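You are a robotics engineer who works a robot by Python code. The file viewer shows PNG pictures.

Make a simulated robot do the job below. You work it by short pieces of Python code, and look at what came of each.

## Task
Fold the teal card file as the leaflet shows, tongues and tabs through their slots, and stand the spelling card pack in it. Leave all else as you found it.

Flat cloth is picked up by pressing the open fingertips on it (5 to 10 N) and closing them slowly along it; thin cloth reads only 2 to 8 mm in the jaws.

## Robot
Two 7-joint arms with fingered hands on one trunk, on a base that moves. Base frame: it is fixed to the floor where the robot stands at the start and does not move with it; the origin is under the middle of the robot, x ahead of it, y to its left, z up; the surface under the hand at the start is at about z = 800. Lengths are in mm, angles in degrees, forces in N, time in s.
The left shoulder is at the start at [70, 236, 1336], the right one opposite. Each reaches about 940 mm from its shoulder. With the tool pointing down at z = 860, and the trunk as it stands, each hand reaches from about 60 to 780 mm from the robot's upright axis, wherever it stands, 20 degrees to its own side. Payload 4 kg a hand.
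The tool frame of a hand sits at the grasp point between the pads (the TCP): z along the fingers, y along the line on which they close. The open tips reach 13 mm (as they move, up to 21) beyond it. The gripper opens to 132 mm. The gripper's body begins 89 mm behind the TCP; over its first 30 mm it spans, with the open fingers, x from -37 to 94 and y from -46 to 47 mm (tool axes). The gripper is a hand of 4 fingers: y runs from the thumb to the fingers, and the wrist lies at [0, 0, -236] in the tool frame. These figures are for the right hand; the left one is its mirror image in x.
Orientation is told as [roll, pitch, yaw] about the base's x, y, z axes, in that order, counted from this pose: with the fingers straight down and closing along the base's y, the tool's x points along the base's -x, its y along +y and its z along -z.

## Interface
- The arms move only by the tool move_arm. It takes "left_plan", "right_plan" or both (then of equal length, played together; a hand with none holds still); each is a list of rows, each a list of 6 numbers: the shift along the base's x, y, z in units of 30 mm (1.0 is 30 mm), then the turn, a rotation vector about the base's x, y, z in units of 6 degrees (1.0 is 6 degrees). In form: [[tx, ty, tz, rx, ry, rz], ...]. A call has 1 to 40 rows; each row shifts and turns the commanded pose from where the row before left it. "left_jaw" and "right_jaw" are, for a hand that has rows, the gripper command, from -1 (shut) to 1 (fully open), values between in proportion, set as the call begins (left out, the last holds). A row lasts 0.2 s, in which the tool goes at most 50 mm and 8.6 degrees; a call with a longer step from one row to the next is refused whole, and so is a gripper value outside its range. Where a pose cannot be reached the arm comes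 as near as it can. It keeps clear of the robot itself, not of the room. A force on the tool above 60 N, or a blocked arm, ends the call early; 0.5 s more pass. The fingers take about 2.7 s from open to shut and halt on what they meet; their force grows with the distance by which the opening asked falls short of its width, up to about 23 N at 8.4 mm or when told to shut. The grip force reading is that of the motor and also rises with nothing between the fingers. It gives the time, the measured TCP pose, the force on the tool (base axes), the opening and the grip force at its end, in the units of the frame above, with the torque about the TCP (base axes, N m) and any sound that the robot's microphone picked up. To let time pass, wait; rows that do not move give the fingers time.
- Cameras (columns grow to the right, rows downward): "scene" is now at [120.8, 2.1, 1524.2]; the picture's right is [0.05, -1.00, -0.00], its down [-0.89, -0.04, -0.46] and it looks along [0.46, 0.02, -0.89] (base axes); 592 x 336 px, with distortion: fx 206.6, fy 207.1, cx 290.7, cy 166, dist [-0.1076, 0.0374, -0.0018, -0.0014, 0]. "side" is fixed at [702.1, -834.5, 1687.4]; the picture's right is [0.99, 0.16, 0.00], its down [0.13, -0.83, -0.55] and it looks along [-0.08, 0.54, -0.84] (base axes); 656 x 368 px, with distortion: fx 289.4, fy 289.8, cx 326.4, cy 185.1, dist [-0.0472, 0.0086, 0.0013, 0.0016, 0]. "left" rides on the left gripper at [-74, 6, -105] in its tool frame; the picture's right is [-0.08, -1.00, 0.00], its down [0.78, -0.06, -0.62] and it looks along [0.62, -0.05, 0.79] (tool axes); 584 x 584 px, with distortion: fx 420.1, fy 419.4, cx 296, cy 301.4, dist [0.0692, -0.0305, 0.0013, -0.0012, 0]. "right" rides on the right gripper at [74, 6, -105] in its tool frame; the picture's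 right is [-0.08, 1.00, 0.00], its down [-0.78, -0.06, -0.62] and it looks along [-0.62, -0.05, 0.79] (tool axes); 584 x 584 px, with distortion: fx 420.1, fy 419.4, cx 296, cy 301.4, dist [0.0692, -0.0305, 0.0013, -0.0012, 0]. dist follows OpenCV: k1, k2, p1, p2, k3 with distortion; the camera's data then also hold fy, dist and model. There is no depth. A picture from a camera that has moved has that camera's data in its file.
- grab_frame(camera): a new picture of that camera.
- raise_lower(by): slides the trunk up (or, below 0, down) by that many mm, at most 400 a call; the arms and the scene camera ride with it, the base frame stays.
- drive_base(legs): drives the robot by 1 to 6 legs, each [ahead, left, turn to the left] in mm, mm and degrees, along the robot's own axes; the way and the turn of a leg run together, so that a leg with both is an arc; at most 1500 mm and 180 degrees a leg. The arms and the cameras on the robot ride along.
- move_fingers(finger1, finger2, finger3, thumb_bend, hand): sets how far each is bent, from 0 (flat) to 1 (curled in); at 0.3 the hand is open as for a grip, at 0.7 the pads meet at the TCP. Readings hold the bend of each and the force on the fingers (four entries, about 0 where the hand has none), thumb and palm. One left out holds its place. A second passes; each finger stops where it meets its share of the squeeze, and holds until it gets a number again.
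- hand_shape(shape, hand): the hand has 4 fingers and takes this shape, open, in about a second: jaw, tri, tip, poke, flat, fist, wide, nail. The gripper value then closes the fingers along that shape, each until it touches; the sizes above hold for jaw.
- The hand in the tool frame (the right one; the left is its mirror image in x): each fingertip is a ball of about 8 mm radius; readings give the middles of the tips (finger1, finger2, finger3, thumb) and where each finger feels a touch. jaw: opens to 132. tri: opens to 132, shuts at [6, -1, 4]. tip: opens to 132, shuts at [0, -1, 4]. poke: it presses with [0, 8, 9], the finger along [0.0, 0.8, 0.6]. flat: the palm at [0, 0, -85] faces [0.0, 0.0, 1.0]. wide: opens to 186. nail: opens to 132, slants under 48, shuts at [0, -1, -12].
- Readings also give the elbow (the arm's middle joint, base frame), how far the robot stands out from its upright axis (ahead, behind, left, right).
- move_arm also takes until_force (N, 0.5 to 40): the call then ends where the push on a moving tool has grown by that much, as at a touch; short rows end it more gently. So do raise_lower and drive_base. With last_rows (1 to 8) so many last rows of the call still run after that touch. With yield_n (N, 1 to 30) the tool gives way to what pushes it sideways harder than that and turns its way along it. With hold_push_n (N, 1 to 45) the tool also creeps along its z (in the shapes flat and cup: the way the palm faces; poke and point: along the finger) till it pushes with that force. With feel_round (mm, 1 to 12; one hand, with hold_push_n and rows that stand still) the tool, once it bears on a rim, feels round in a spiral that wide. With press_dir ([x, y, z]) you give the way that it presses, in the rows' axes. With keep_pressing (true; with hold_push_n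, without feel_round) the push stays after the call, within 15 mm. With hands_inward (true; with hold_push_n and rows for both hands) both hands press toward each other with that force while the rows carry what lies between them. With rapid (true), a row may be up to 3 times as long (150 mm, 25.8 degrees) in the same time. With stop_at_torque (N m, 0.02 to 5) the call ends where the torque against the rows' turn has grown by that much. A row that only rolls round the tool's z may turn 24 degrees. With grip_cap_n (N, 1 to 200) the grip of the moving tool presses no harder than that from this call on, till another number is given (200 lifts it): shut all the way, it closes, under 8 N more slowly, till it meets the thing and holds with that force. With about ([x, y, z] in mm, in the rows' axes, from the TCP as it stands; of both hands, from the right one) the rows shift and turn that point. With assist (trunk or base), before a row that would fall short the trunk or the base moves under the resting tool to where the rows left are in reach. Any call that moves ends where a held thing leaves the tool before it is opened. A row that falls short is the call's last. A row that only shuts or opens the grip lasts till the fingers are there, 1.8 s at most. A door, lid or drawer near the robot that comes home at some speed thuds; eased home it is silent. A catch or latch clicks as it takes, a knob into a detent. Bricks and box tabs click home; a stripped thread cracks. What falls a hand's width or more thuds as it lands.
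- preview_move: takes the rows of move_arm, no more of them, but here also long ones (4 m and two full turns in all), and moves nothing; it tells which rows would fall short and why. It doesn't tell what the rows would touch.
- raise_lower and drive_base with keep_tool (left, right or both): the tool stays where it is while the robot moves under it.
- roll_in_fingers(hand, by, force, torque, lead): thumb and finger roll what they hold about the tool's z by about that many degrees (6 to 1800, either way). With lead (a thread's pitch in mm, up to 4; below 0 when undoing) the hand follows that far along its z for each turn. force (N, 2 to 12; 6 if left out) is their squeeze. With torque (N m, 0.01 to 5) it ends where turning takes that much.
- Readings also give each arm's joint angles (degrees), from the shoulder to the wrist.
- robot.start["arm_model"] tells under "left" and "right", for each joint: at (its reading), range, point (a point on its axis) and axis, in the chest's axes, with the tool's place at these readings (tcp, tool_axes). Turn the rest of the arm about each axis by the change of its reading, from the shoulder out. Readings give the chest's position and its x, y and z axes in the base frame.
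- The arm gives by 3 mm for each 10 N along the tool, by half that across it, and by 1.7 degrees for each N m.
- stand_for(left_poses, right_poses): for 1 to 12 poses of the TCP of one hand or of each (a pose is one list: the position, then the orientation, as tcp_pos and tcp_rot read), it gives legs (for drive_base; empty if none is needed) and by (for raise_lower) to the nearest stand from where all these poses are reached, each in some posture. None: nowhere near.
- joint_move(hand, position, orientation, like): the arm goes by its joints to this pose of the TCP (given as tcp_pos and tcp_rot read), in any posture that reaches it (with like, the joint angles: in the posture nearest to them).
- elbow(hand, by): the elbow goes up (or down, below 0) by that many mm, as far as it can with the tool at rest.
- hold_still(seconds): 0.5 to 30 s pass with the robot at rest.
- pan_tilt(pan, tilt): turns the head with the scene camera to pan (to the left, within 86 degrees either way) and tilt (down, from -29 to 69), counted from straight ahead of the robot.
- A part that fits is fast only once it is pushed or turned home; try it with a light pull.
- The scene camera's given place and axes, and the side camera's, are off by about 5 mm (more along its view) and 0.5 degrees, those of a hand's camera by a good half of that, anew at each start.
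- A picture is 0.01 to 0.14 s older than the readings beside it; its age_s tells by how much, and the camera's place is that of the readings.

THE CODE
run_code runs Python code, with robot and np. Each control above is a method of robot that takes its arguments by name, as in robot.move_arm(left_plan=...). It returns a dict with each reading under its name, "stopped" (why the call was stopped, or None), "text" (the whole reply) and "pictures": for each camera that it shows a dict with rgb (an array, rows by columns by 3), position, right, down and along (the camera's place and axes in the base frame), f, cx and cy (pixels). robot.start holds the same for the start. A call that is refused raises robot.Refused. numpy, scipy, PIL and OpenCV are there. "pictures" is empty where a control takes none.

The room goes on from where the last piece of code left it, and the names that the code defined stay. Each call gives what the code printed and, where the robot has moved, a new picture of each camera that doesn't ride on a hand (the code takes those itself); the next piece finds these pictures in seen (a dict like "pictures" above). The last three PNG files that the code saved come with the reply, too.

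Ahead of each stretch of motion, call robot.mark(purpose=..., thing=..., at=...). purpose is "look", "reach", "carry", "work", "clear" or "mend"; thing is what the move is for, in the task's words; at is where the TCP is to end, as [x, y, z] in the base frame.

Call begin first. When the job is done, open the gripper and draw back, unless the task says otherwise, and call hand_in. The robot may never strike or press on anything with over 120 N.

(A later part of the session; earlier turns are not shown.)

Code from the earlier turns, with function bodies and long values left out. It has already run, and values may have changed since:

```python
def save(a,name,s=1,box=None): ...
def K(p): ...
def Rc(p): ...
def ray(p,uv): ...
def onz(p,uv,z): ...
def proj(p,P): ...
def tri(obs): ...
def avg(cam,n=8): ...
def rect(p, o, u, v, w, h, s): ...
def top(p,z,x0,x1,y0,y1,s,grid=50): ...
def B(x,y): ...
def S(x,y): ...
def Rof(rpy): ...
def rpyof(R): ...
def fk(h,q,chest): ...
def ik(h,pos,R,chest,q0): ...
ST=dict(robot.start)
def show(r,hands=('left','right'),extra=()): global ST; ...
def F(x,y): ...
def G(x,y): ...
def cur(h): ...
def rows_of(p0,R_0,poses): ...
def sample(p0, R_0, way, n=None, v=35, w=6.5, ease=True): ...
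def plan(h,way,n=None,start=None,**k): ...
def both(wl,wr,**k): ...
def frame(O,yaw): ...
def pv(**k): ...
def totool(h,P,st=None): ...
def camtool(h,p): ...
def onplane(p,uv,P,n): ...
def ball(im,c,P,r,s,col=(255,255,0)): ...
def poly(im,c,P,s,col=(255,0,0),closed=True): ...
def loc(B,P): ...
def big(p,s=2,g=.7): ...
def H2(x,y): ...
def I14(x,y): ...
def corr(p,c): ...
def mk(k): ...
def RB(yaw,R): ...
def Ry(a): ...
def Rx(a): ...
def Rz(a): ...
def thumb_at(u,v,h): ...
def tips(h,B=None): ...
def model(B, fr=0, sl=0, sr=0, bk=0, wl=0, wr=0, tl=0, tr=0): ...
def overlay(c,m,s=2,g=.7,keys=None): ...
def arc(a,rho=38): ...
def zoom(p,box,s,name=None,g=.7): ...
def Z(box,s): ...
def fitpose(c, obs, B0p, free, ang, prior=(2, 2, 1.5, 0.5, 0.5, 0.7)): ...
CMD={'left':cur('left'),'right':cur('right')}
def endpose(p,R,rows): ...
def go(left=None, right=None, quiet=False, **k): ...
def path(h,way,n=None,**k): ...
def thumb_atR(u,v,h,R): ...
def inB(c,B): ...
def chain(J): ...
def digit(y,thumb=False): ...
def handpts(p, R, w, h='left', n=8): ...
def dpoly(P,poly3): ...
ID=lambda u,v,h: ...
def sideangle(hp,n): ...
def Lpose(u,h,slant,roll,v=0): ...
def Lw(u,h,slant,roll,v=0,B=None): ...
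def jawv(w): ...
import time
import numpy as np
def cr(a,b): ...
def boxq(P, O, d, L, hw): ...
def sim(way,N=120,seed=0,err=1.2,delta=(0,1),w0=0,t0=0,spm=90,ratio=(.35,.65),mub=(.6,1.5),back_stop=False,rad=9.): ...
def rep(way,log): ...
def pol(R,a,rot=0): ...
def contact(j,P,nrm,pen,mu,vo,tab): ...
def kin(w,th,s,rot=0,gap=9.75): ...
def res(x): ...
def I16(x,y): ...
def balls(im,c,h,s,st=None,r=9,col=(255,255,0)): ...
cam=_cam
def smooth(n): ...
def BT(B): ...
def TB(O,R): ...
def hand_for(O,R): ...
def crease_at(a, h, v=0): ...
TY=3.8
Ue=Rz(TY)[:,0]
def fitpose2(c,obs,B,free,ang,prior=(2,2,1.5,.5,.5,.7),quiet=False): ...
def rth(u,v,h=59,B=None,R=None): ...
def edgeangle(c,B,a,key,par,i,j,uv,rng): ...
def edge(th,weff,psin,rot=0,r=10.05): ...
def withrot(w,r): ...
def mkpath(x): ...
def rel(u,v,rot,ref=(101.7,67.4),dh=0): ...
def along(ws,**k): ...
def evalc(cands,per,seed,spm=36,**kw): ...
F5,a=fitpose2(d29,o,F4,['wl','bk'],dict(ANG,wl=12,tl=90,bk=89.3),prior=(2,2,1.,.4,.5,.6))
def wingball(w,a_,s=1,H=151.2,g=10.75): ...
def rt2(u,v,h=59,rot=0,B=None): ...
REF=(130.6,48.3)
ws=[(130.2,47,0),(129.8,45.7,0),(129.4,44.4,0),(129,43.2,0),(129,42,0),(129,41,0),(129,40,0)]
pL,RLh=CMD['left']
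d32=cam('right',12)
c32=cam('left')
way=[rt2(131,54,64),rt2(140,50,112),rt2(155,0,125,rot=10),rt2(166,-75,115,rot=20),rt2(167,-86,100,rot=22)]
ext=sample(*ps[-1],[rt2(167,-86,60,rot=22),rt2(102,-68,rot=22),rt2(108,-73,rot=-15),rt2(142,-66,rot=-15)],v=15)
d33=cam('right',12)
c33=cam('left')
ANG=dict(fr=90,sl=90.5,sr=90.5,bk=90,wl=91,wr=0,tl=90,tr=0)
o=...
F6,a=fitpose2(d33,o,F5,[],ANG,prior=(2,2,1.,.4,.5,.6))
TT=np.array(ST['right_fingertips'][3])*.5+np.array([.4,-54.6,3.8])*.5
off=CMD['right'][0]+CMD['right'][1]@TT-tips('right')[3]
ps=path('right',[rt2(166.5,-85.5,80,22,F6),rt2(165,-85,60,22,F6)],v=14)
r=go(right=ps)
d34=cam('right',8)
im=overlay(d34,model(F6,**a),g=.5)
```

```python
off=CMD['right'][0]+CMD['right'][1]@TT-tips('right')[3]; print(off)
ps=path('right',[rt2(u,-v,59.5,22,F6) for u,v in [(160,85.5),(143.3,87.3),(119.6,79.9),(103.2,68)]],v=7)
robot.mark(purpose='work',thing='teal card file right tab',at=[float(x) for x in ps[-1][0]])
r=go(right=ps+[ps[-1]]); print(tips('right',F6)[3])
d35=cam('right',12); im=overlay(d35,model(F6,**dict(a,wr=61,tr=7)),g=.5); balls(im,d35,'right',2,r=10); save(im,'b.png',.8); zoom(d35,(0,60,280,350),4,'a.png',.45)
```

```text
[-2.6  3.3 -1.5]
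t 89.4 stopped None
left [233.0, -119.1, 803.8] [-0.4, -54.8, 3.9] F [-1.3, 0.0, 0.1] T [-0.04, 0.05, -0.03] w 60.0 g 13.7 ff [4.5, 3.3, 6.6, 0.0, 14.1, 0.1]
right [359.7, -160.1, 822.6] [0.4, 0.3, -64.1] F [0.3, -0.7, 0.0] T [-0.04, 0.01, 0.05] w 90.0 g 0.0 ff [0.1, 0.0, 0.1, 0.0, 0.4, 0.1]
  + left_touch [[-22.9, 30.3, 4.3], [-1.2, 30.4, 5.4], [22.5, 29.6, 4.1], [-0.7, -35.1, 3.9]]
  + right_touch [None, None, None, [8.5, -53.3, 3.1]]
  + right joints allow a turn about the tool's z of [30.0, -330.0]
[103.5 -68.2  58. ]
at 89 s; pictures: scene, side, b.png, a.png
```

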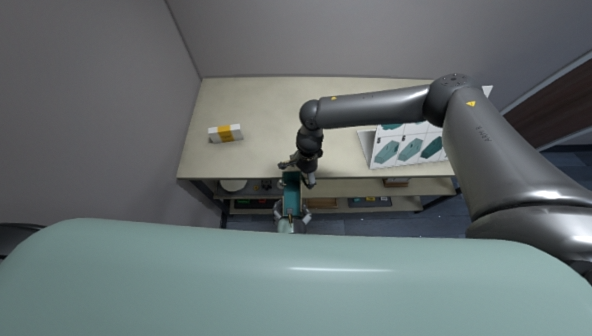

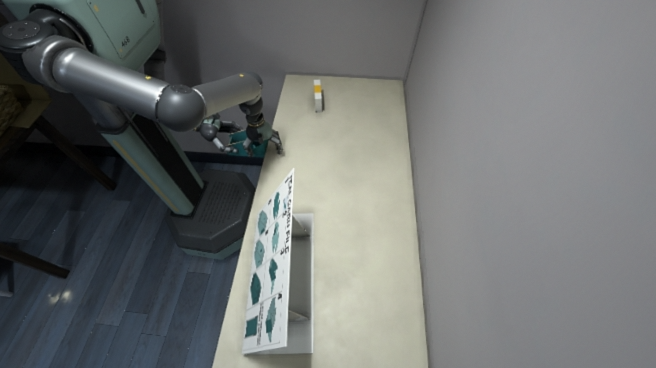

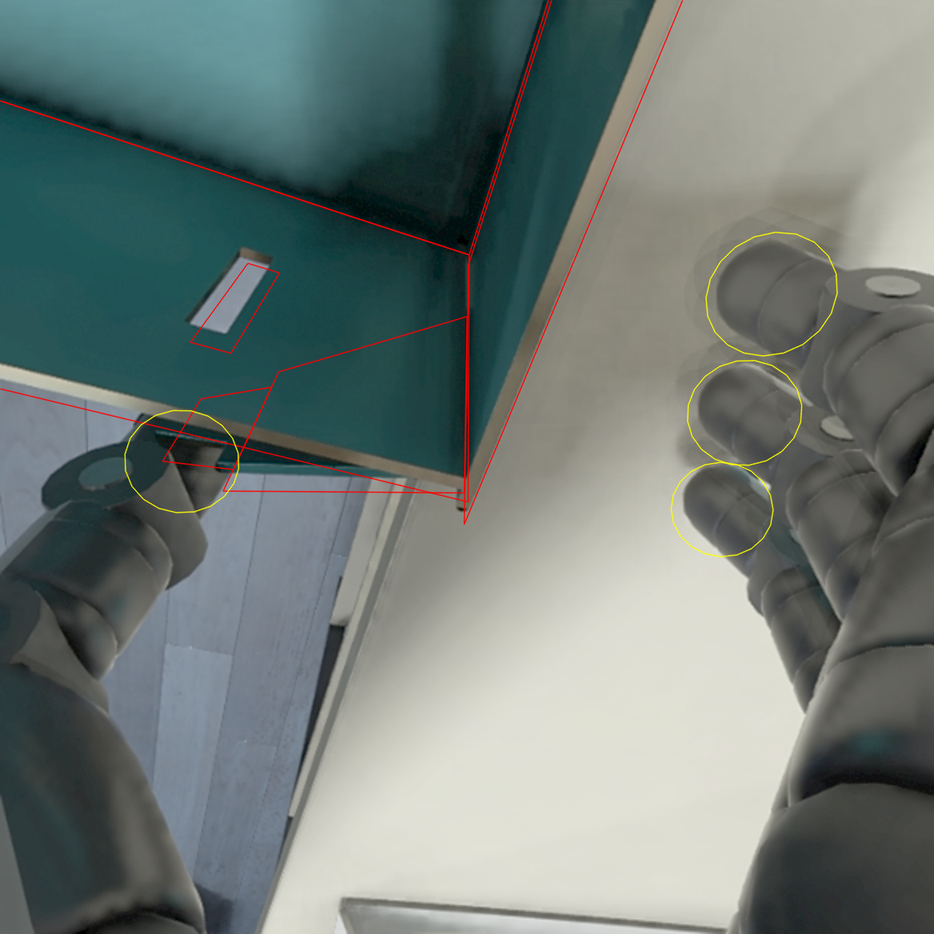

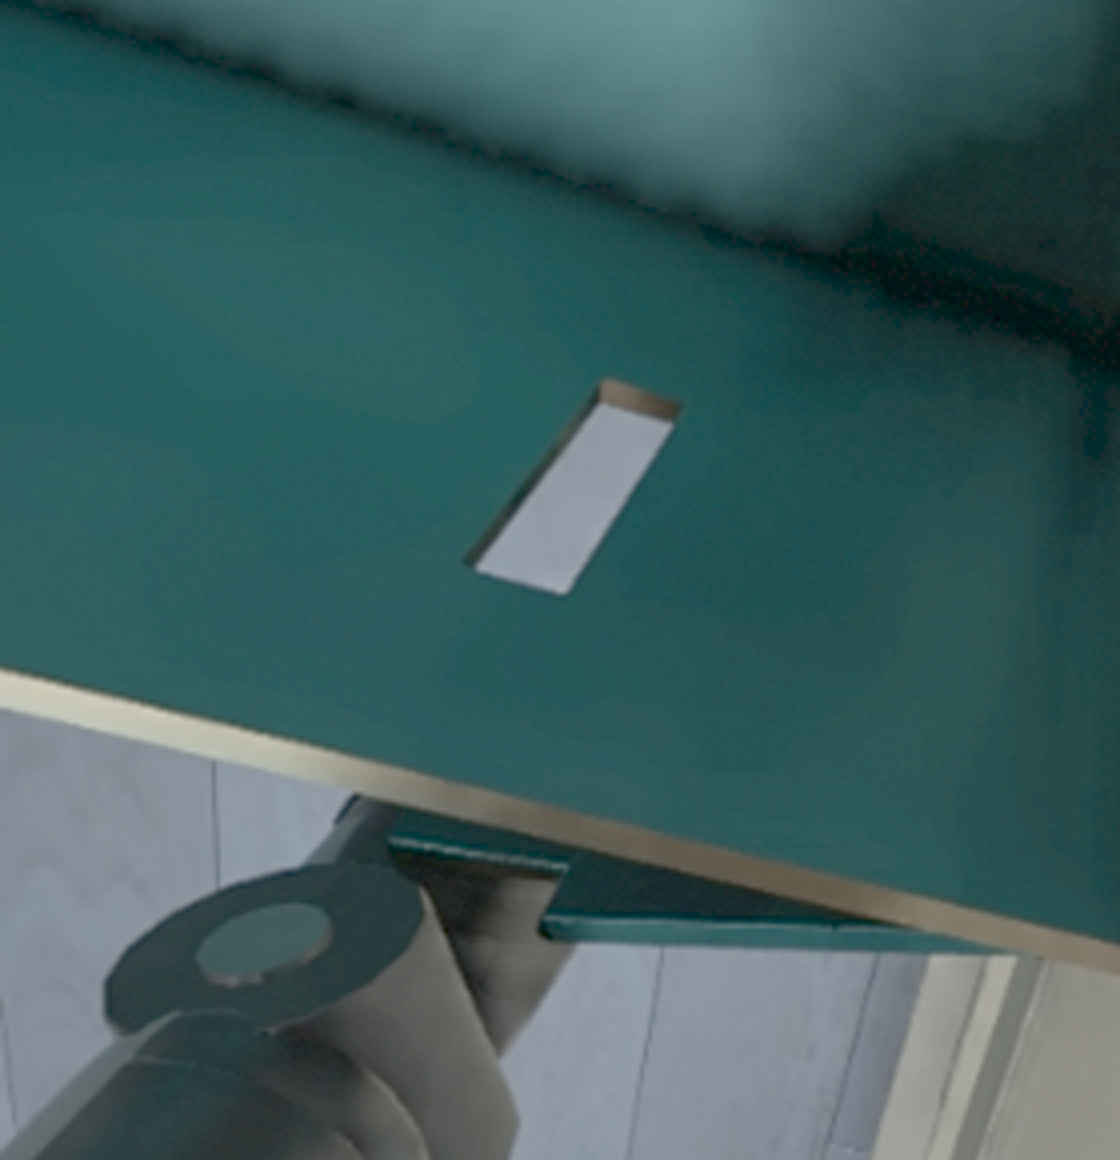

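```python
z=Z((0,60,280,350),4)
o=[('bsR',0,z(604,391)),('bsR',3,z(678,413)),('bsR',1,z(461,576)),('bsR',2,z(565,607)),('wingR',2,z(545,927)),('tabR',2,z(391,846)),('tabR',3,z(563,868)),('sideR',4,I16(465,486)),('back',2,I16(463,511)),('base',2,I16(469,252))]
F7,a=fitpose2(d35,o,F6,['wr','tr'],dict(ANG,wr=62,tr=7),prior=(2,2,1.,.4,.5,.6))
p,R=cur('right'); print(tips('right',F7)[3],'touch',loc(F7,p+R@np.array(ST['right_touch'][3])),loc(F7,model(F7,**a)['tabR'][1]),ST['right_fingertips'][3])
```

```text
pose d [-1.   2.  -0.5 -0.2 -0.2  0.3] {'wr': 64.7, 'tr': 6.3} res [2.2 3.5 1.1 0.4 2.8 3.4 1.8 0.4 1.3 3.9]
[104.2 -69.9  58.5] touch [102.5 -60.3  58.4] [101.9 -56.4  48.6] [-1.0, -55.3, 2.9]
at 89 s; pictures: none, as the robot has not moved
```

```python
ct=camtool('right',d35)
for xs in (8.5,9.5,10.5,11.5):
    print(xs,onplane(ct,[z(391,846),z(563,868),z(545,927)],[xs,0,0],[1,0,0]).ravel())
im=big(d35,6,.45); balls(im,d35,'right',6,r=9.5); 
p,R=cur('right'); 
for zz in (3.5,-3,-8): poly(im,d35,[p+R@np.array([-.5+9.5*np.cos(t),-55+9.5*np.sin(t)-(3.5-zz)*.1,zz]) for t in np.linspace(0,6.28,20)],6,(255,0,0))
save(im[1300:2100,200:1100],'a.png')
ct0=camtool('right',d35); print(ct0['position'])
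```

```text
8.5 [  8.5 -55.4  -1.6   8.5 -41.8  -5.7   8.5 -41.  -12.7]
9.5 [  9.5 -54.5  -3.2   9.5 -41.1  -7.2   9.5 -40.3 -14.1]
10.5 [ 10.5 -53.5  -4.7  10.5 -40.3  -8.7  10.5 -39.6 -15.5]
11.5 [ 11.5 -52.6  -6.3  11.5 -39.6 -10.2  11.5 -38.8 -16.8]
[  73.7    6.5 -103.3]
at 89 s; pictures: a.png
```

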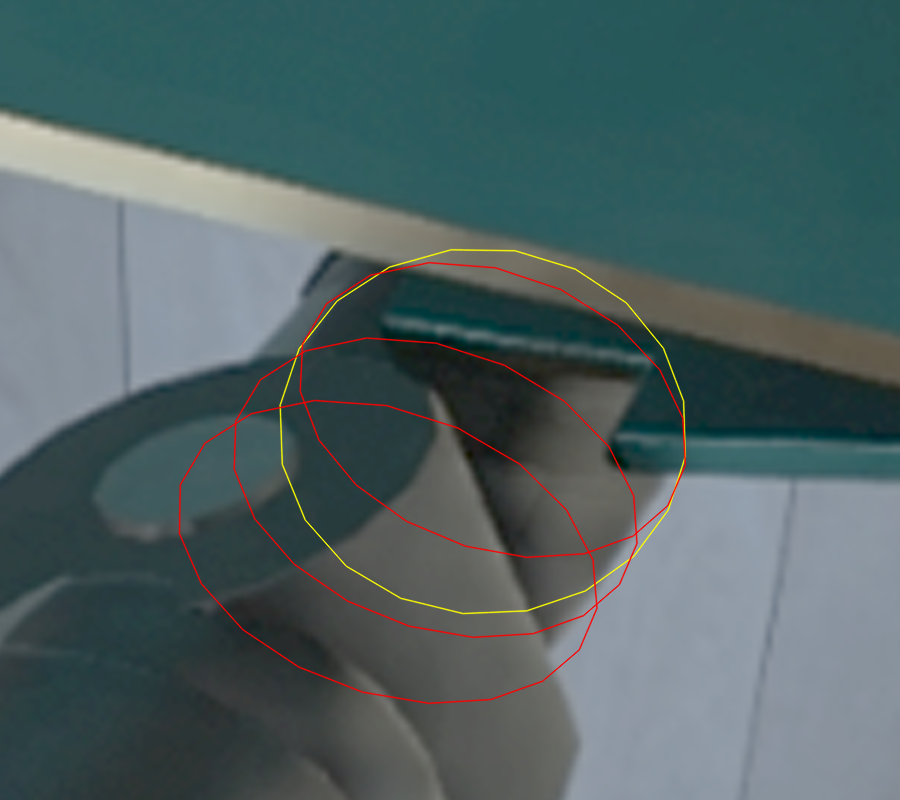

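```python
s0=pol(56.7,55)
pre4=np.array([(164,85,0),(143,87.3,0),(119,79,0),s0]); print(s0)
tail=[(128,73,37),(135,74.3,37),(138,72,37),(140,69.2,37),(142,66,37),(144,66,37)]
def cand(dr,rot,path_):
    e=np.array([-np.sin(np.radians(55)),np.cos(np.radians(55)),0])
    return np.vstack([pre4,[np.array(s0)+e*dr+[0,0,rot]],path_,tail])
pa=[(100.5,68.6,20),(102.7,70.6,30),(107.5,72.5,37),(112,70,37),(117,69.5,37)]
pb=[(99.7,69.4,20),(100.9,71.5,30),(106.5,73.5,37),(111,70.5,37),(117,69.5,37)]
pc=[(101.5,68,20),(103.5,69.8,30),(107.5,71.5,37),(112,69.5,37),(117,69.5,37)]
cs=[cand(dr,ro,p_) for dr,ro in ((2,0),(3,0),(3,6)) for p_ in (pa,pb,pc)]
sc_,log,par=evalc(cs,100,3,spm=36,ratio=(1.8,2.6),mub=(.8,1.4),err=1.4,k0=3.5,psoft=1.); print(sc_*100)
```

```text
(np.float64(104.15407908881416), np.float64(67.52178394110432), 0)
[85. 75. 67. 86. 71. 73. 86. 74. 67.]
at 89 s; pictures: none, as the robot has not moved
```

```python
def mk4(x): return cand(x[0],0,[(x[1],x[2],x[3]),(x[4],x[5],x[6]),(x[7],x[8],37),(112,70,37),(117,69.5,37)])
mu=np.array([2.5,100,68.8,18,102.5,70.8,30,107.5,72.5]); sg=np.array([.8,1.2,1.2,5,1.2,1.2,4,1.2,1.2])
rg=np.random.default_rng(4); t=time.time()
for it in range(4):
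    X=mu+sg*rg.normal(size=(20,9))*(.85**it); X[0]=mu
    sc_,_,_=evalc([mk4(x) for x in X],80,it+20,spm=36,ratio=(1.8,2.6),mub=(.8,1.4),err=1.4,k0=3.5,psoft=1.)
    top_=np.argsort(-sc_)[:5]; print(it,round(sc_[0],2),np.round(sc_[top_]*100),round(time.time()-t)); mu=X[top_].mean(0)
print(mu)
sc_,log,par=evalc([mk4(mu)],600,77,spm=36,ratio=(1.8,2.6),mub=(.8,1.4),err=1.4,k0=3.5,psoft=1.); print(sc_)
ok=(log[-1]['th']>155); rad_=-par['eu']*np.sin(np.radians(52))+par['ev']*np.cos(np.radians(52))
for lo,hi in ((-5,-2),(-2,-1),(-1,0),(0,1),(1,2),(2,5)): print(lo,hi,ok[(rad_>lo)&(rad_<hi)].mean().round(2))
rep(mk4(mu)[3:10],log[3:10])
```

```text
0 0.76 [81. 81. 76. 75. 71.] 14
1 0.89 [89. 88. 88. 86. 86.] 29
2 0.86 [88. 88. 86. 85. 85.] 41
3 0.89 [91. 90. 89. 89. 89.] 52
[  2.5 100.5  69.4  26.7 103.5  71.2  36.1 107.   73. ]
[0.9]
-5 -2 0.36
-2 -1 0.89
-1 0 1.0
0 1 0.99
1 2 0.88
2 5 0.38
[104.2  67.5   0. ] w   63.4   63.7   63.9 | th    6.0    6.8    7.9 | tip u  102.2  102.2  102.2 v   57.2   57.2   57.2 | s   14.8   14.9   15.0 | in 0.00 f 0.5
[102.1  68.9   0. ] w   61.4   62.2   63.0 | th    5.7    6.5    7.5 | tip u  102.5  102.8  103.1 v   57.8   58.5   59.1 | s   17.0   17.7   18.4 | in 0.00 f 0.5
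[100.5  69.4  26.7] w   56.2   58.5   61.0 | th    5.8    8.0   12.7 | tip u  103.1  104.2  105.3 v   58.7   61.0   63.0 | s   17.6   20.0   21.9 | in 0.00 f 3.2
[103.5  71.2  36.1] w   42.1   49.9   54.1 | th    7.0   17.8   54.6 | tip u  105.8  107.8  110.6 v   61.2   64.4   67.0 | s   16.4   18.8   20.6 | in 0.00 f 5.2
[107.  73.  37.] w   34.8   37.9   46.1 | th    7.8   55.5   65.0 | tip u  109.6  112.8  114.5 v   63.1   65.9   69.2 | s   14.8   18.7   19.8 | in 0.00 f 5.8
[112.  70.  37.] w   27.6   31.0   34.3 | th    5.6   87.3   94.4 | tip u  116.7  118.4  120.2 v   60.8   62.9   65.7 | s    9.3   15.4   17.2 | in 0.00 f 5.9
[117.   69.5  37. ] w   21.4   25.1   28.7 | th    3.1  105.0  111.8 | tip u  121.9  123.6  125.4 v   60.8   62.7   65.6 | s    5.6   13.6   15.6 | in 0.00 f 5.9
at 89 s; pictures: none, as the robot has not moved
```

```python
P_th=CMD['right'][0]+CMD['right'][1]@TT; R_th=CMD['right'][1].copy()
M0=tips('right',F6)[3].copy()
def relR(u,v,rot,ref,dh=0): return rel(u,-v,-rot,ref=(ref[0],-ref[1]),dh=dh)
def state(): 
    d=tips('right',F6)[3]-M0; return np.array([s0[0]+d[0],s0[1]-d[1],d[2]])
def touchdir():
    t=ST.get('right_touch')
    if not t or t[3] is None: return None
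    d=Rz(-TY)@cur('right')[1]@(np.array(t[3])-np.array(ST['right_fingertips'][3])); return round(float(np.degrees(np.arctan2(d[1],-d[0]))%360)),round(float(np.linalg.norm(d)),1)
print(touchdir())
ws=along([s0,(102.1,68.9,2),(100.5,69.3,27)],step=1.5)
ps=[relR(*w,ref=s0,dh=-1) for w in ws]
print(len(ps),pv(right_plan=rows_of(*CMD['right'],ps)))
robot.mark(purpose='work',thing='teal card file right tab',at=[float(x) for x in ps[-1][0]])
r=go(right=ps+[ps[-1]]); print(state(),touchdir())
d36=cam('right',12); zoom(d36,(0,150,280,400),4,'a.png',.45)
```

```text
(80, 9.7)
9 ['every row is in reach']
t 91.7 stopped None
left [233.0, -119.1, 803.9] [-0.5, -54.8, 4.0] F [-1.2, 0.3, 0.0] T [-0.05, 0.04, -0.01] w 60.0 g 14.1 ff [4.6, 3.3, 6.4, 0.0, 14.0, 0.1]
right [361.5, -187.7, 823.9] [0.3, 0.0, -90.8] F [-0.5, -0.4, 0.1] T [-0.04, -0.02, 0.04] w 90.5 g 0.1 ff [0.0, 0.1, 0.0, 0.0, 0.8, 0.0]
  + left_touch [[-22.3, 30.0, 4.1], [-0.3, 30.3, 5.2], [23.0, 30.3, 3.3], [0.4, -34.9, 3.8]]
  + right_touch [None, None, None, [7.9, -51.7, 2.6]]
  + right joints allow a turn about the tool's z of [10.0, -350.0]
[100.2  68.8   0.4] (118, 8.4)
at 92 s; pictures: scene, side, a.png
```

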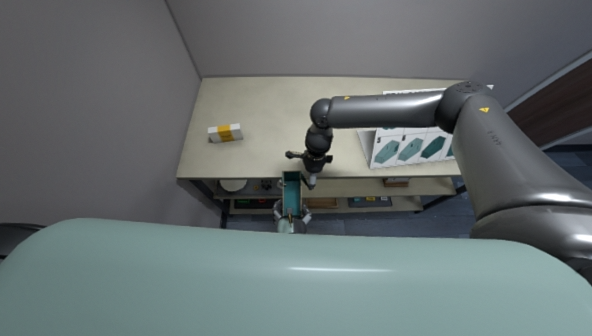

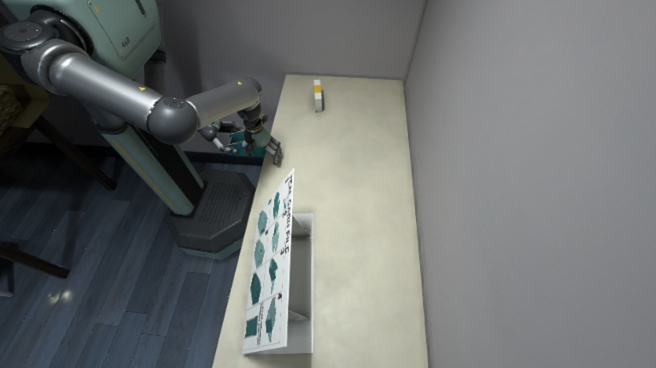

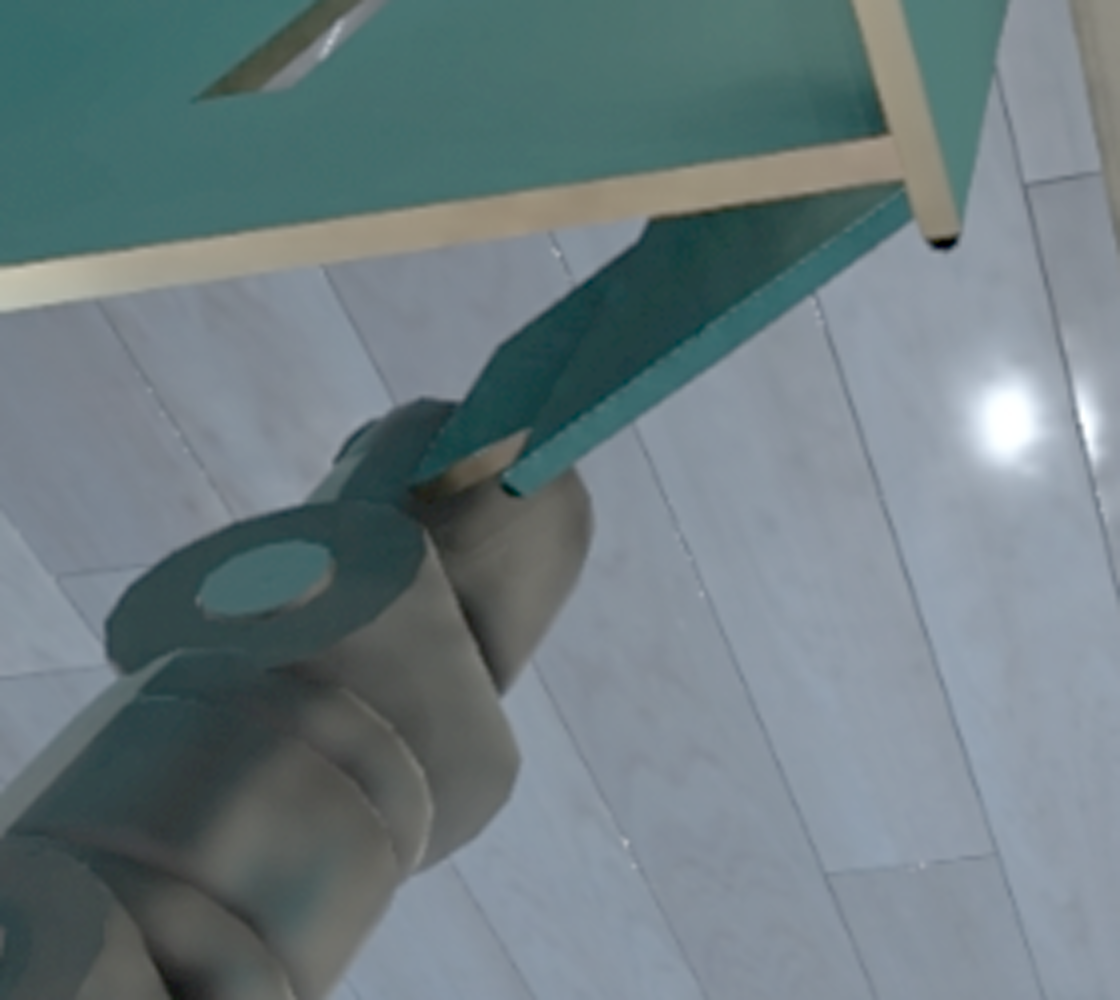

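```python
import inspect
print(state(), touchdir(), s0, CMD, off)
print({k:v for k,v in ST.items() if k not in('text','pictures')})
c=cam('left'); save(big(c,2),'L.png'); zoom(c,(130,0,450,160),4,'Lz.png')
c2=cam('right'); save(big(c2,2),'R.png')
```

```text
[100.2  68.8   0.4] (118, 8.4) (np.float64(104.15407908881416), np.float64(67.52178394110432), 0) {'left': (array([ 232.8, -119.2,  804.3]), array([[-0.6, -0.1,  0.8],
       [-0. ,  1. ,  0. ],
       [-0.8, -0. , -0.6]])), 'right': (array([ 358.9, -184.6,  821.6]), array([[ 0.,  1.,  0.],
       [ 1., -0., -0.],
       [-0., -0., -1.]]))} [-2.6  3.3 -1.5]
{'stopped': None, 'clock': 91.7, 'left_tcp_pos': [233.0, -119.1, 803.9], 'left_tcp_rot': [-0.5, -54.8, 4.0], 'left_contact_force': [-1.2, 0.3, 0.0], 'left_torque': [-0.05, 0.04, -0.01], 'left_gripper_width': 60.0, 'left_grip_force': 14.1, 'left_shape': 'jaw', 'left_bend': [0.54, 0.53, 0.53, 0.51], 'left_finger forces': [4.6, 3.3, 6.4, 0.0, 14.0, 0.1], 'left_fingertips': [[-23.2, 35.2, 4.2], [0.4, 36.4, 4.3], [23.1, 36.4, 3.3], [0.1, -41.2, 4.6]], 'left_touch': [[-22.3, 30.0, 4.1], [-0.3, 30.3, 5.2], [23.0, 30.3, 3.3], [0.4, -34.9, 3.8]], 'left_joint angles': [-25.3, 5.1, -63.0, 102.8, 67.5, -15.2, 85.0], 'left_elbow': [-154.1, 110.7, 1013.9], 'right_tcp_pos': [361.5, -187.7, 823.9], 'right_tcp_rot': [0.3, 0.0, -90.8], 'right_contact_force': [-0.5, -0.4, 0.1], 'right_torque': [-0.04, -0.02, 0.04], 'right_gripper_width': 90.5, 'right_grip_force': 0.1, 'right_shape': 'jaw', 'right_bend': [0.43, 0.43, 0.43, 0.43], 'right_finger forces': [0.0, 0.1, 0.0, 0.0, 0.8, 0.0], 'right_fingertips': [[23.4, 53.0, 6.4], [0.1, 52.7, 6.1], [-23.5, 52.0, 5.4], [0.3, -55.0, 3.9]], 'right_touch': [None, None, None, [7.9, -51.7, 2.6]], 'right_joint angles': [77.1, 18.5, -109.6, 95.1, -67.2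, -14.6, 166.8], 'right_elbow': [308.1, -441.4, 1249.4], "right joints allow a turn about the tool's z of": [10.0, -350.0], 'trunk travel left (down, up)': [-816.0, 124.0], 'robot x, y, heading': [-89.8, -125.7, 0.3], 'stands out': [524.0, 288.0, 309.0, 391.0], 'chest position': [-85.4, -124.2, 1335.3], 'chest axes': [[1.0, 0.0018, -0.0018], [-0.0018, 1.0, 0.0004], [0.0018, -0.0004, 1.0]], 'head pan, tilt': [2.6, 62.3]}
at 92 s; pictures: L.png, Lz.png, R.png
```

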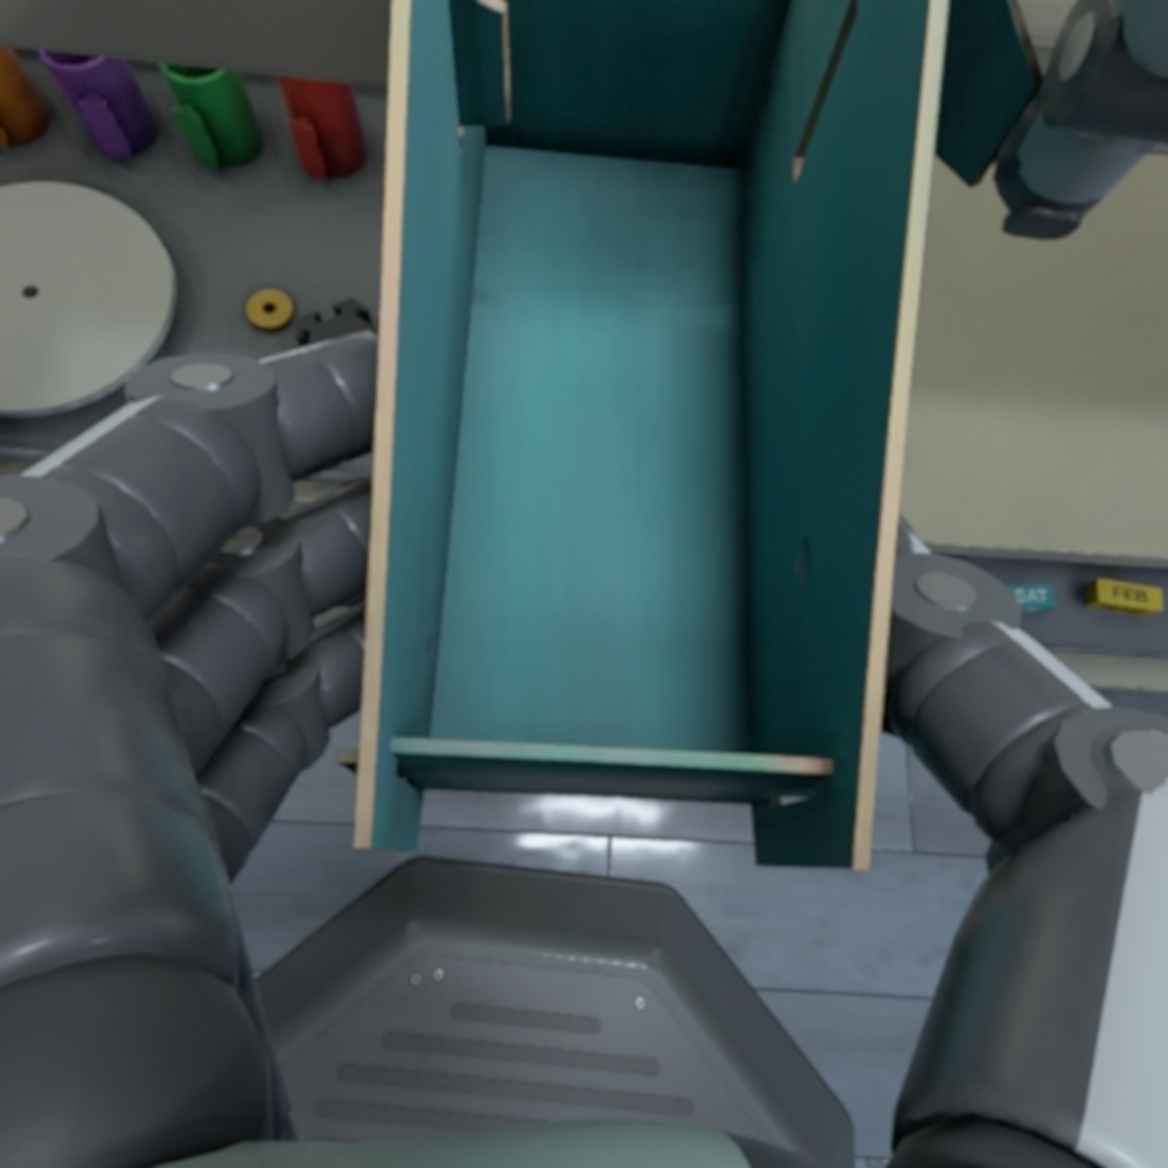

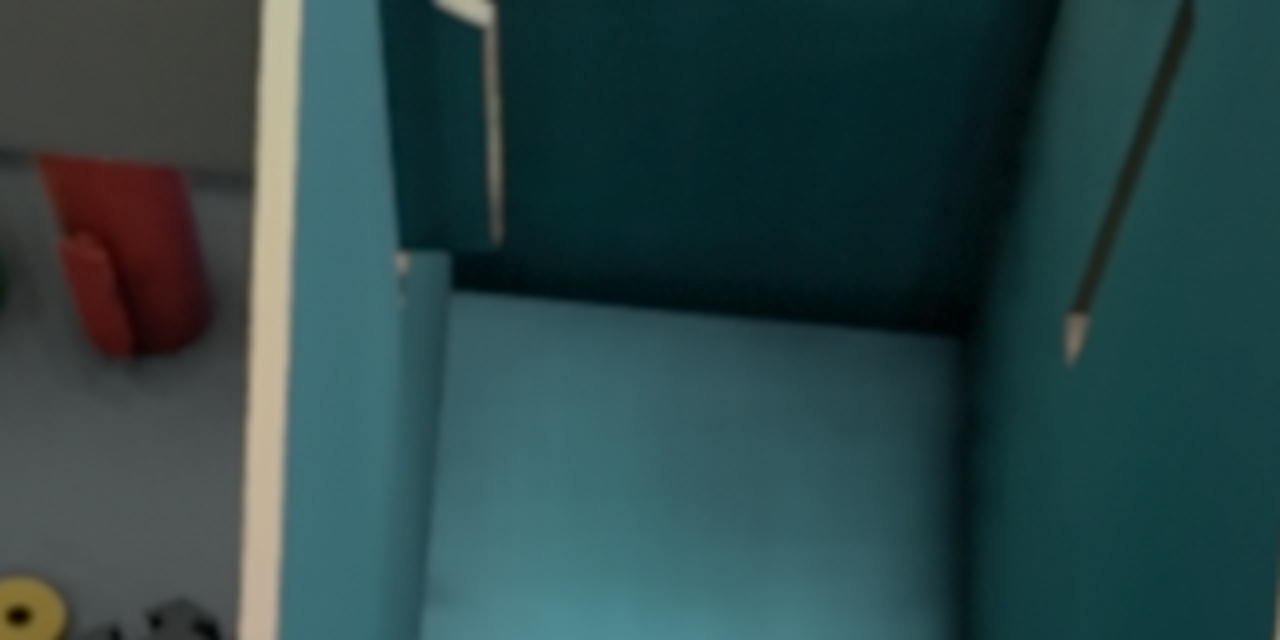

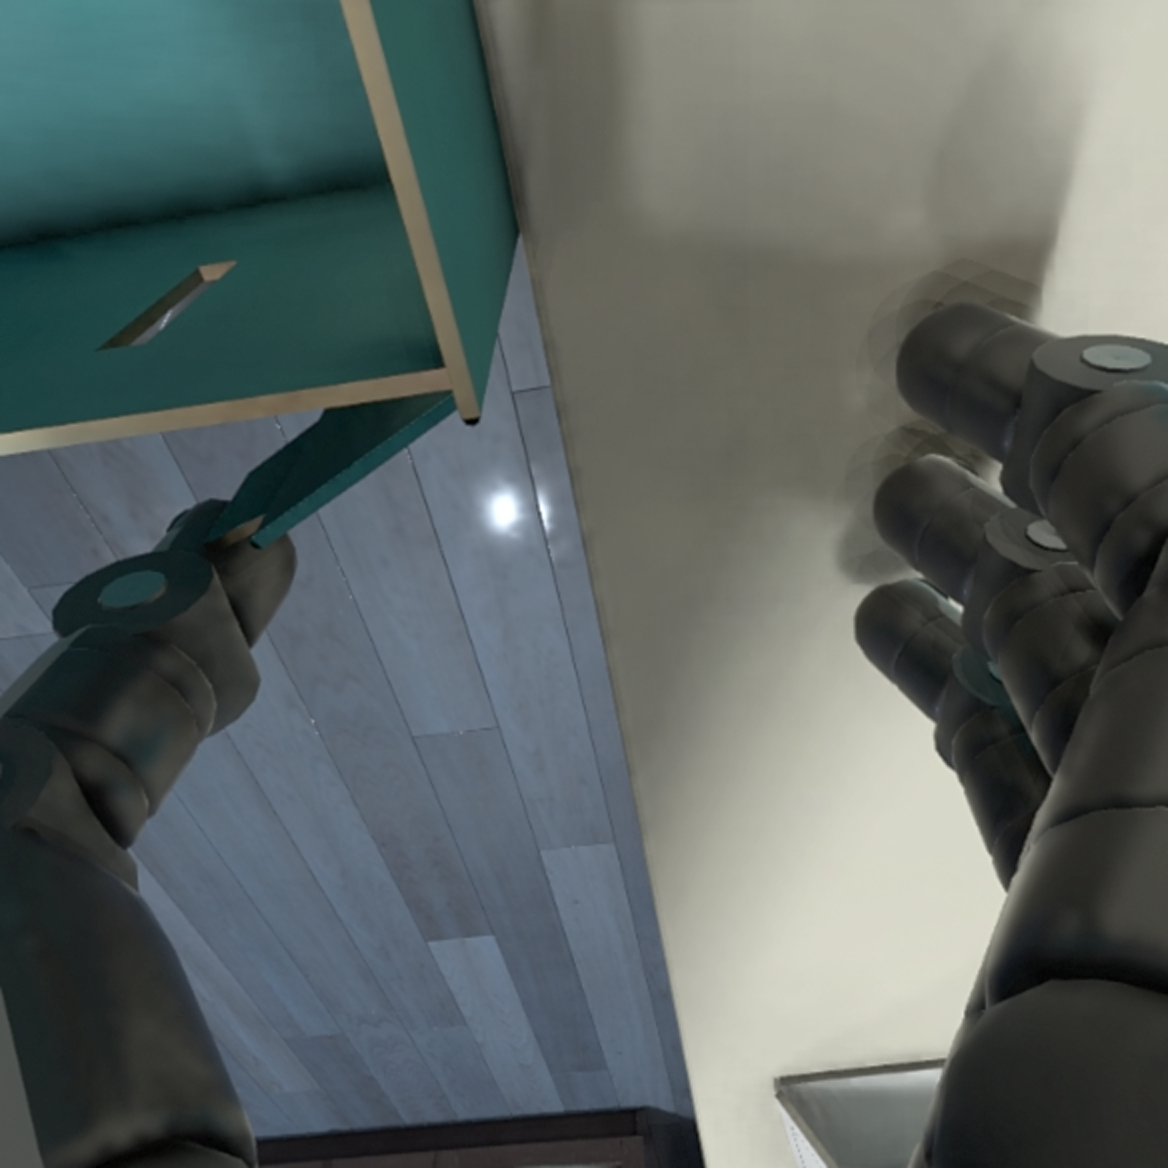

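```python
W=along([(100.5,69.3,27),(103.5,71.2,35.5),(107,73,36),(112,70,36),(117,69.5,36)],step=2.2)
ps=[relR(u,v,r,ref=s0,dh=-1) for u,v,r in W]
print(len(ps), np.round(W,1))
print(pv(right_plan=rows_of(*CMD['right'],ps)))
print(relR(100.5,69.3,27,ref=s0,dh=-1)[0]-CMD['right'][0])
```

```text
11 [[101.5  69.9  29.8]
 [102.5  70.6  32.7]
 [103.5  71.2  35.5]
 [105.2  72.1  35.8]
 [107.   73.   36. ]
 [108.7  72.   36. ]
 [110.3  71.   36. ]
 [112.   70.   36. ]
 [113.7  69.8  36. ]
 [115.3  69.7  36. ]
 [117.   69.5  36. ]]
['every row is in reach']
[0. 0. 0.]
at 92 s; pictures: scene, side
```

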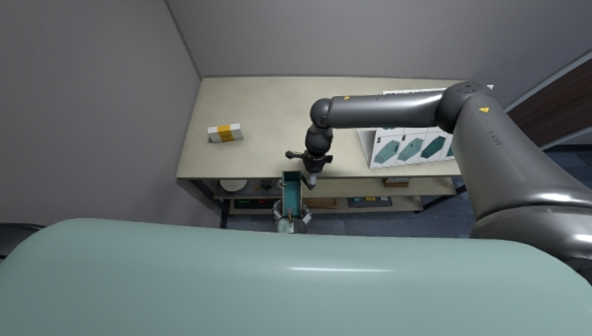

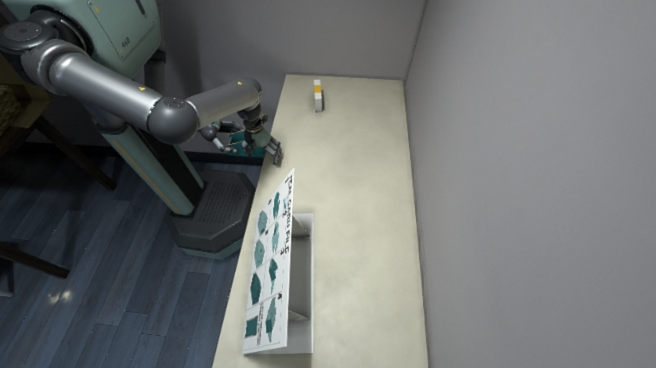

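```python
robot.mark(purpose='work',thing='right tab of the teal card file',at=[float(x) for x in ps[-1][0]])
r=go(right=ps[:5],until_force=10,quiet=True)
print(r['stopped'],state(),touchdir(),ST['right_finger forces'],ST['right_contact_force'],ST['left_contact_force'],ST['right_joint angles'])
c=cam('left'); zoom(c,(384,0,584,160),4,'Lz.png')
c2=cam('right'); zoom(c2,(0,120,320,400),3,'R.png')
```

```text
t 93.2 stopped None
  + left_touch [[-22.6, 29.7, 4.5], [-0.1, 30.0, 4.9], [22.6, 30.6, 4.2], [-0.1, -34.8, 4.7]]
  + right_touch [None, None, None, [7.9, -52.5, 1.2]]
  + right joints allow a turn about the tool's z of [0.0, -360.0]
None [105.5  74.2   1.1] (123, 8.4) [0.0, 0.1, 0.0, 0.0, 3.2, 0.0] [-2.3, -2.1, 0.8] [-0.5, 1.5, -0.4] [74.7, 21.1, -106.2, 94.5, -69.2, -16.1, 172.4]
at 93 s; pictures: scene, side, Lz.png, R.png
```

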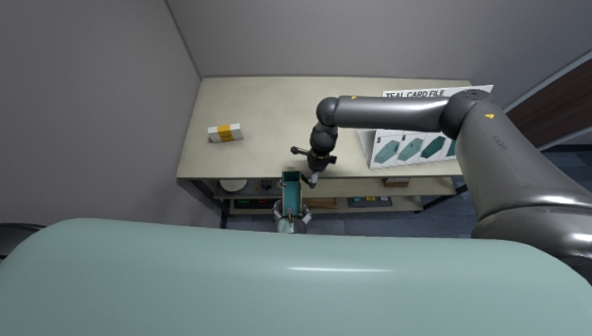

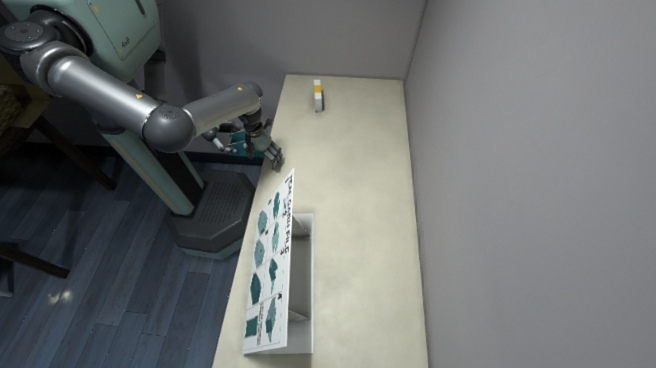

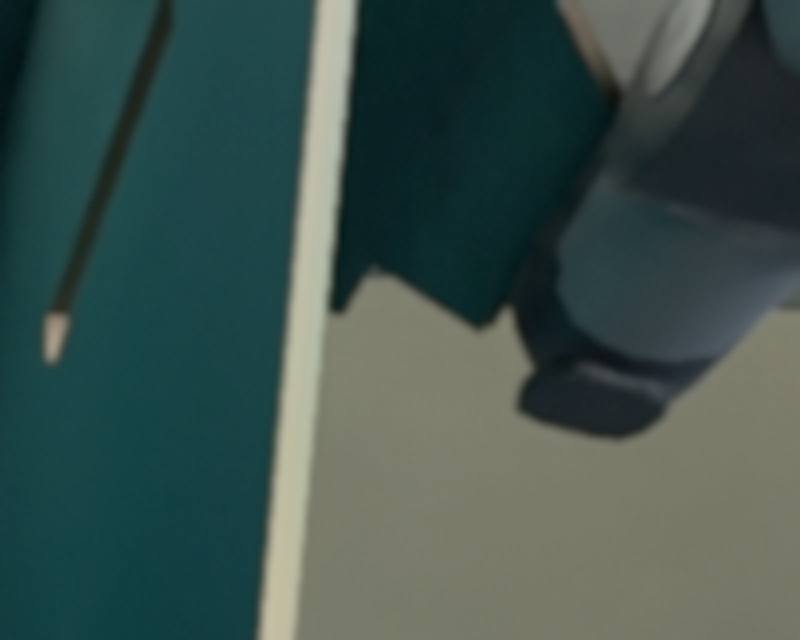

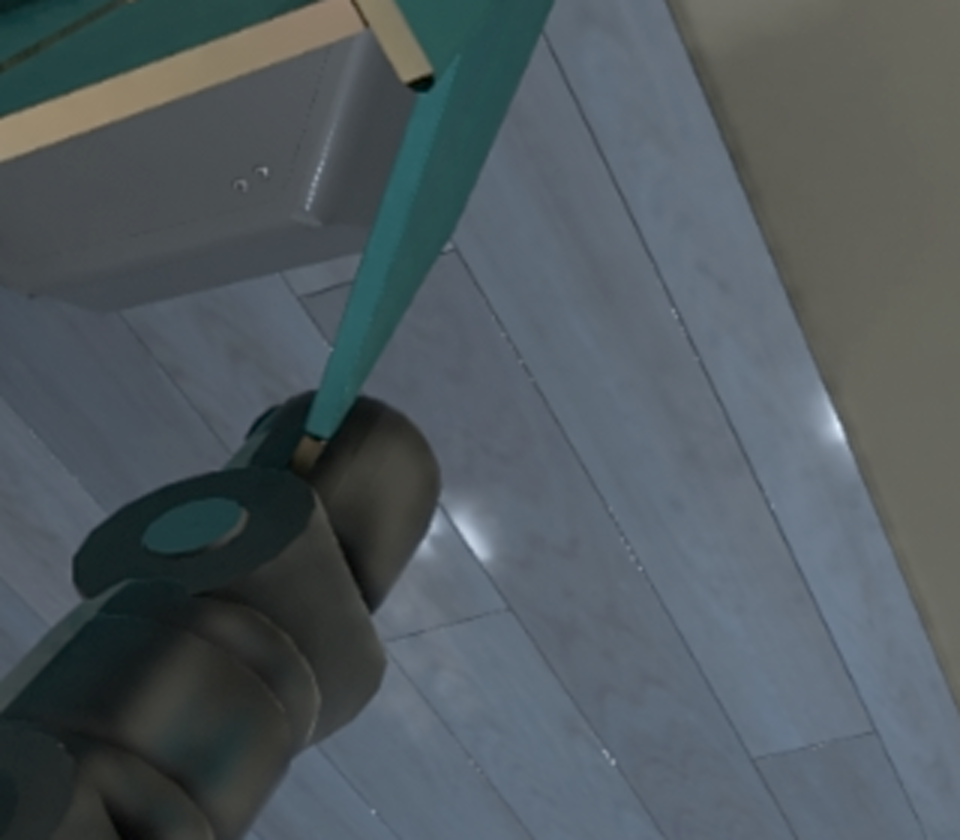

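```python
print(ANG)
def ov(c,B,box,s,name,keys=('wingR','tabR','back','sideR','bsR'),**a):
    A=dict(fr=90,sl=90,sr=90,bk=90,wl=90,wr=45,tl=90,tr=0); A.update(a)
    im=overlay(c,model(B,**A),s,keys=keys); im=im[box[1]*s:box[3]*s,box[0]*s:box[2]*s]
    if name: save(im,name)
    return im
a=ov(c2,F7,(0,100,300,400),3,None,wr=45,tr=35); b=ov(c,F7,(384,0,584,300),3,None,wr=45,tr=35)
save(np.hstack([a,b]),'o.png')
```

```text
{'fr': 90, 'sl': 90.5, 'sr': 90.5, 'bk': 90, 'wl': 91, 'wr': 0, 'tl': 90, 'tr': 0}
at 93 s; pictures: o.png
```

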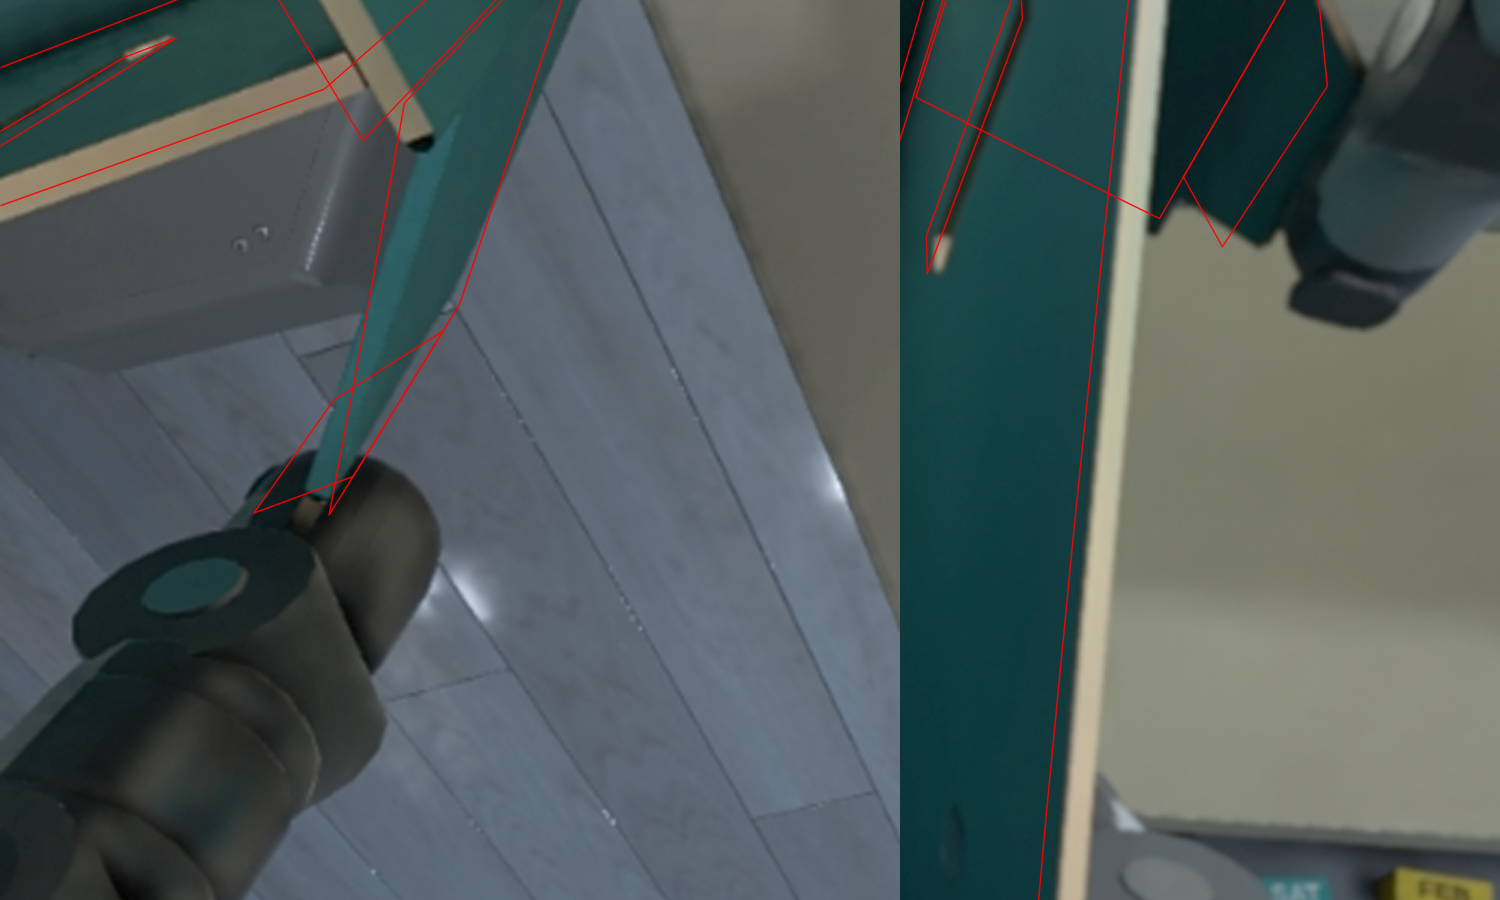

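```python
zr=Z((0,100),3); zl=Z((384,0),3)
obs=[('back',2,zr(420,142),c2),('sideR',4,zr(357,72),c2),('wingR',2,zr(318,493),c2),
     ('wingR',1,zl(253,233),c),('tabR',0,zl(280,203),c),('tabR',1,zl(365,245),c),('tabR',2,zl(460,70),c)]
A=dict(ANG); A.update(wr=48,tr=10)
F8,A8=fitpose2(c2,obs,F7,['wr','tr'],A)
a=ov(c2,F8,(0,100,300,400),3,None,**A8); b=ov(c,F8,(384,0,584,300),3,None,**A8)
save(np.hstack([a,b]),'o.png'); print(tips('right',F8)[3], loc(F8,model(F8,**A8)['tabR']))
```

```text
pose d [ 1.3 -2.1 -2.8 -1.2  0.3  0.2] {'wr': 50.3, 'tr': -0.2} res [2.4 3.8 1.3 0.3 3.9 0.7 5.7]
[103.9 -74.5  60.7] [[119.8 -60.6  45.6]
 [109.6 -69.1  48.6]
 [109.6 -69.1  69.4]
 [119.8 -60.6  73.1]]
at 93 s; pictures: o.png
```

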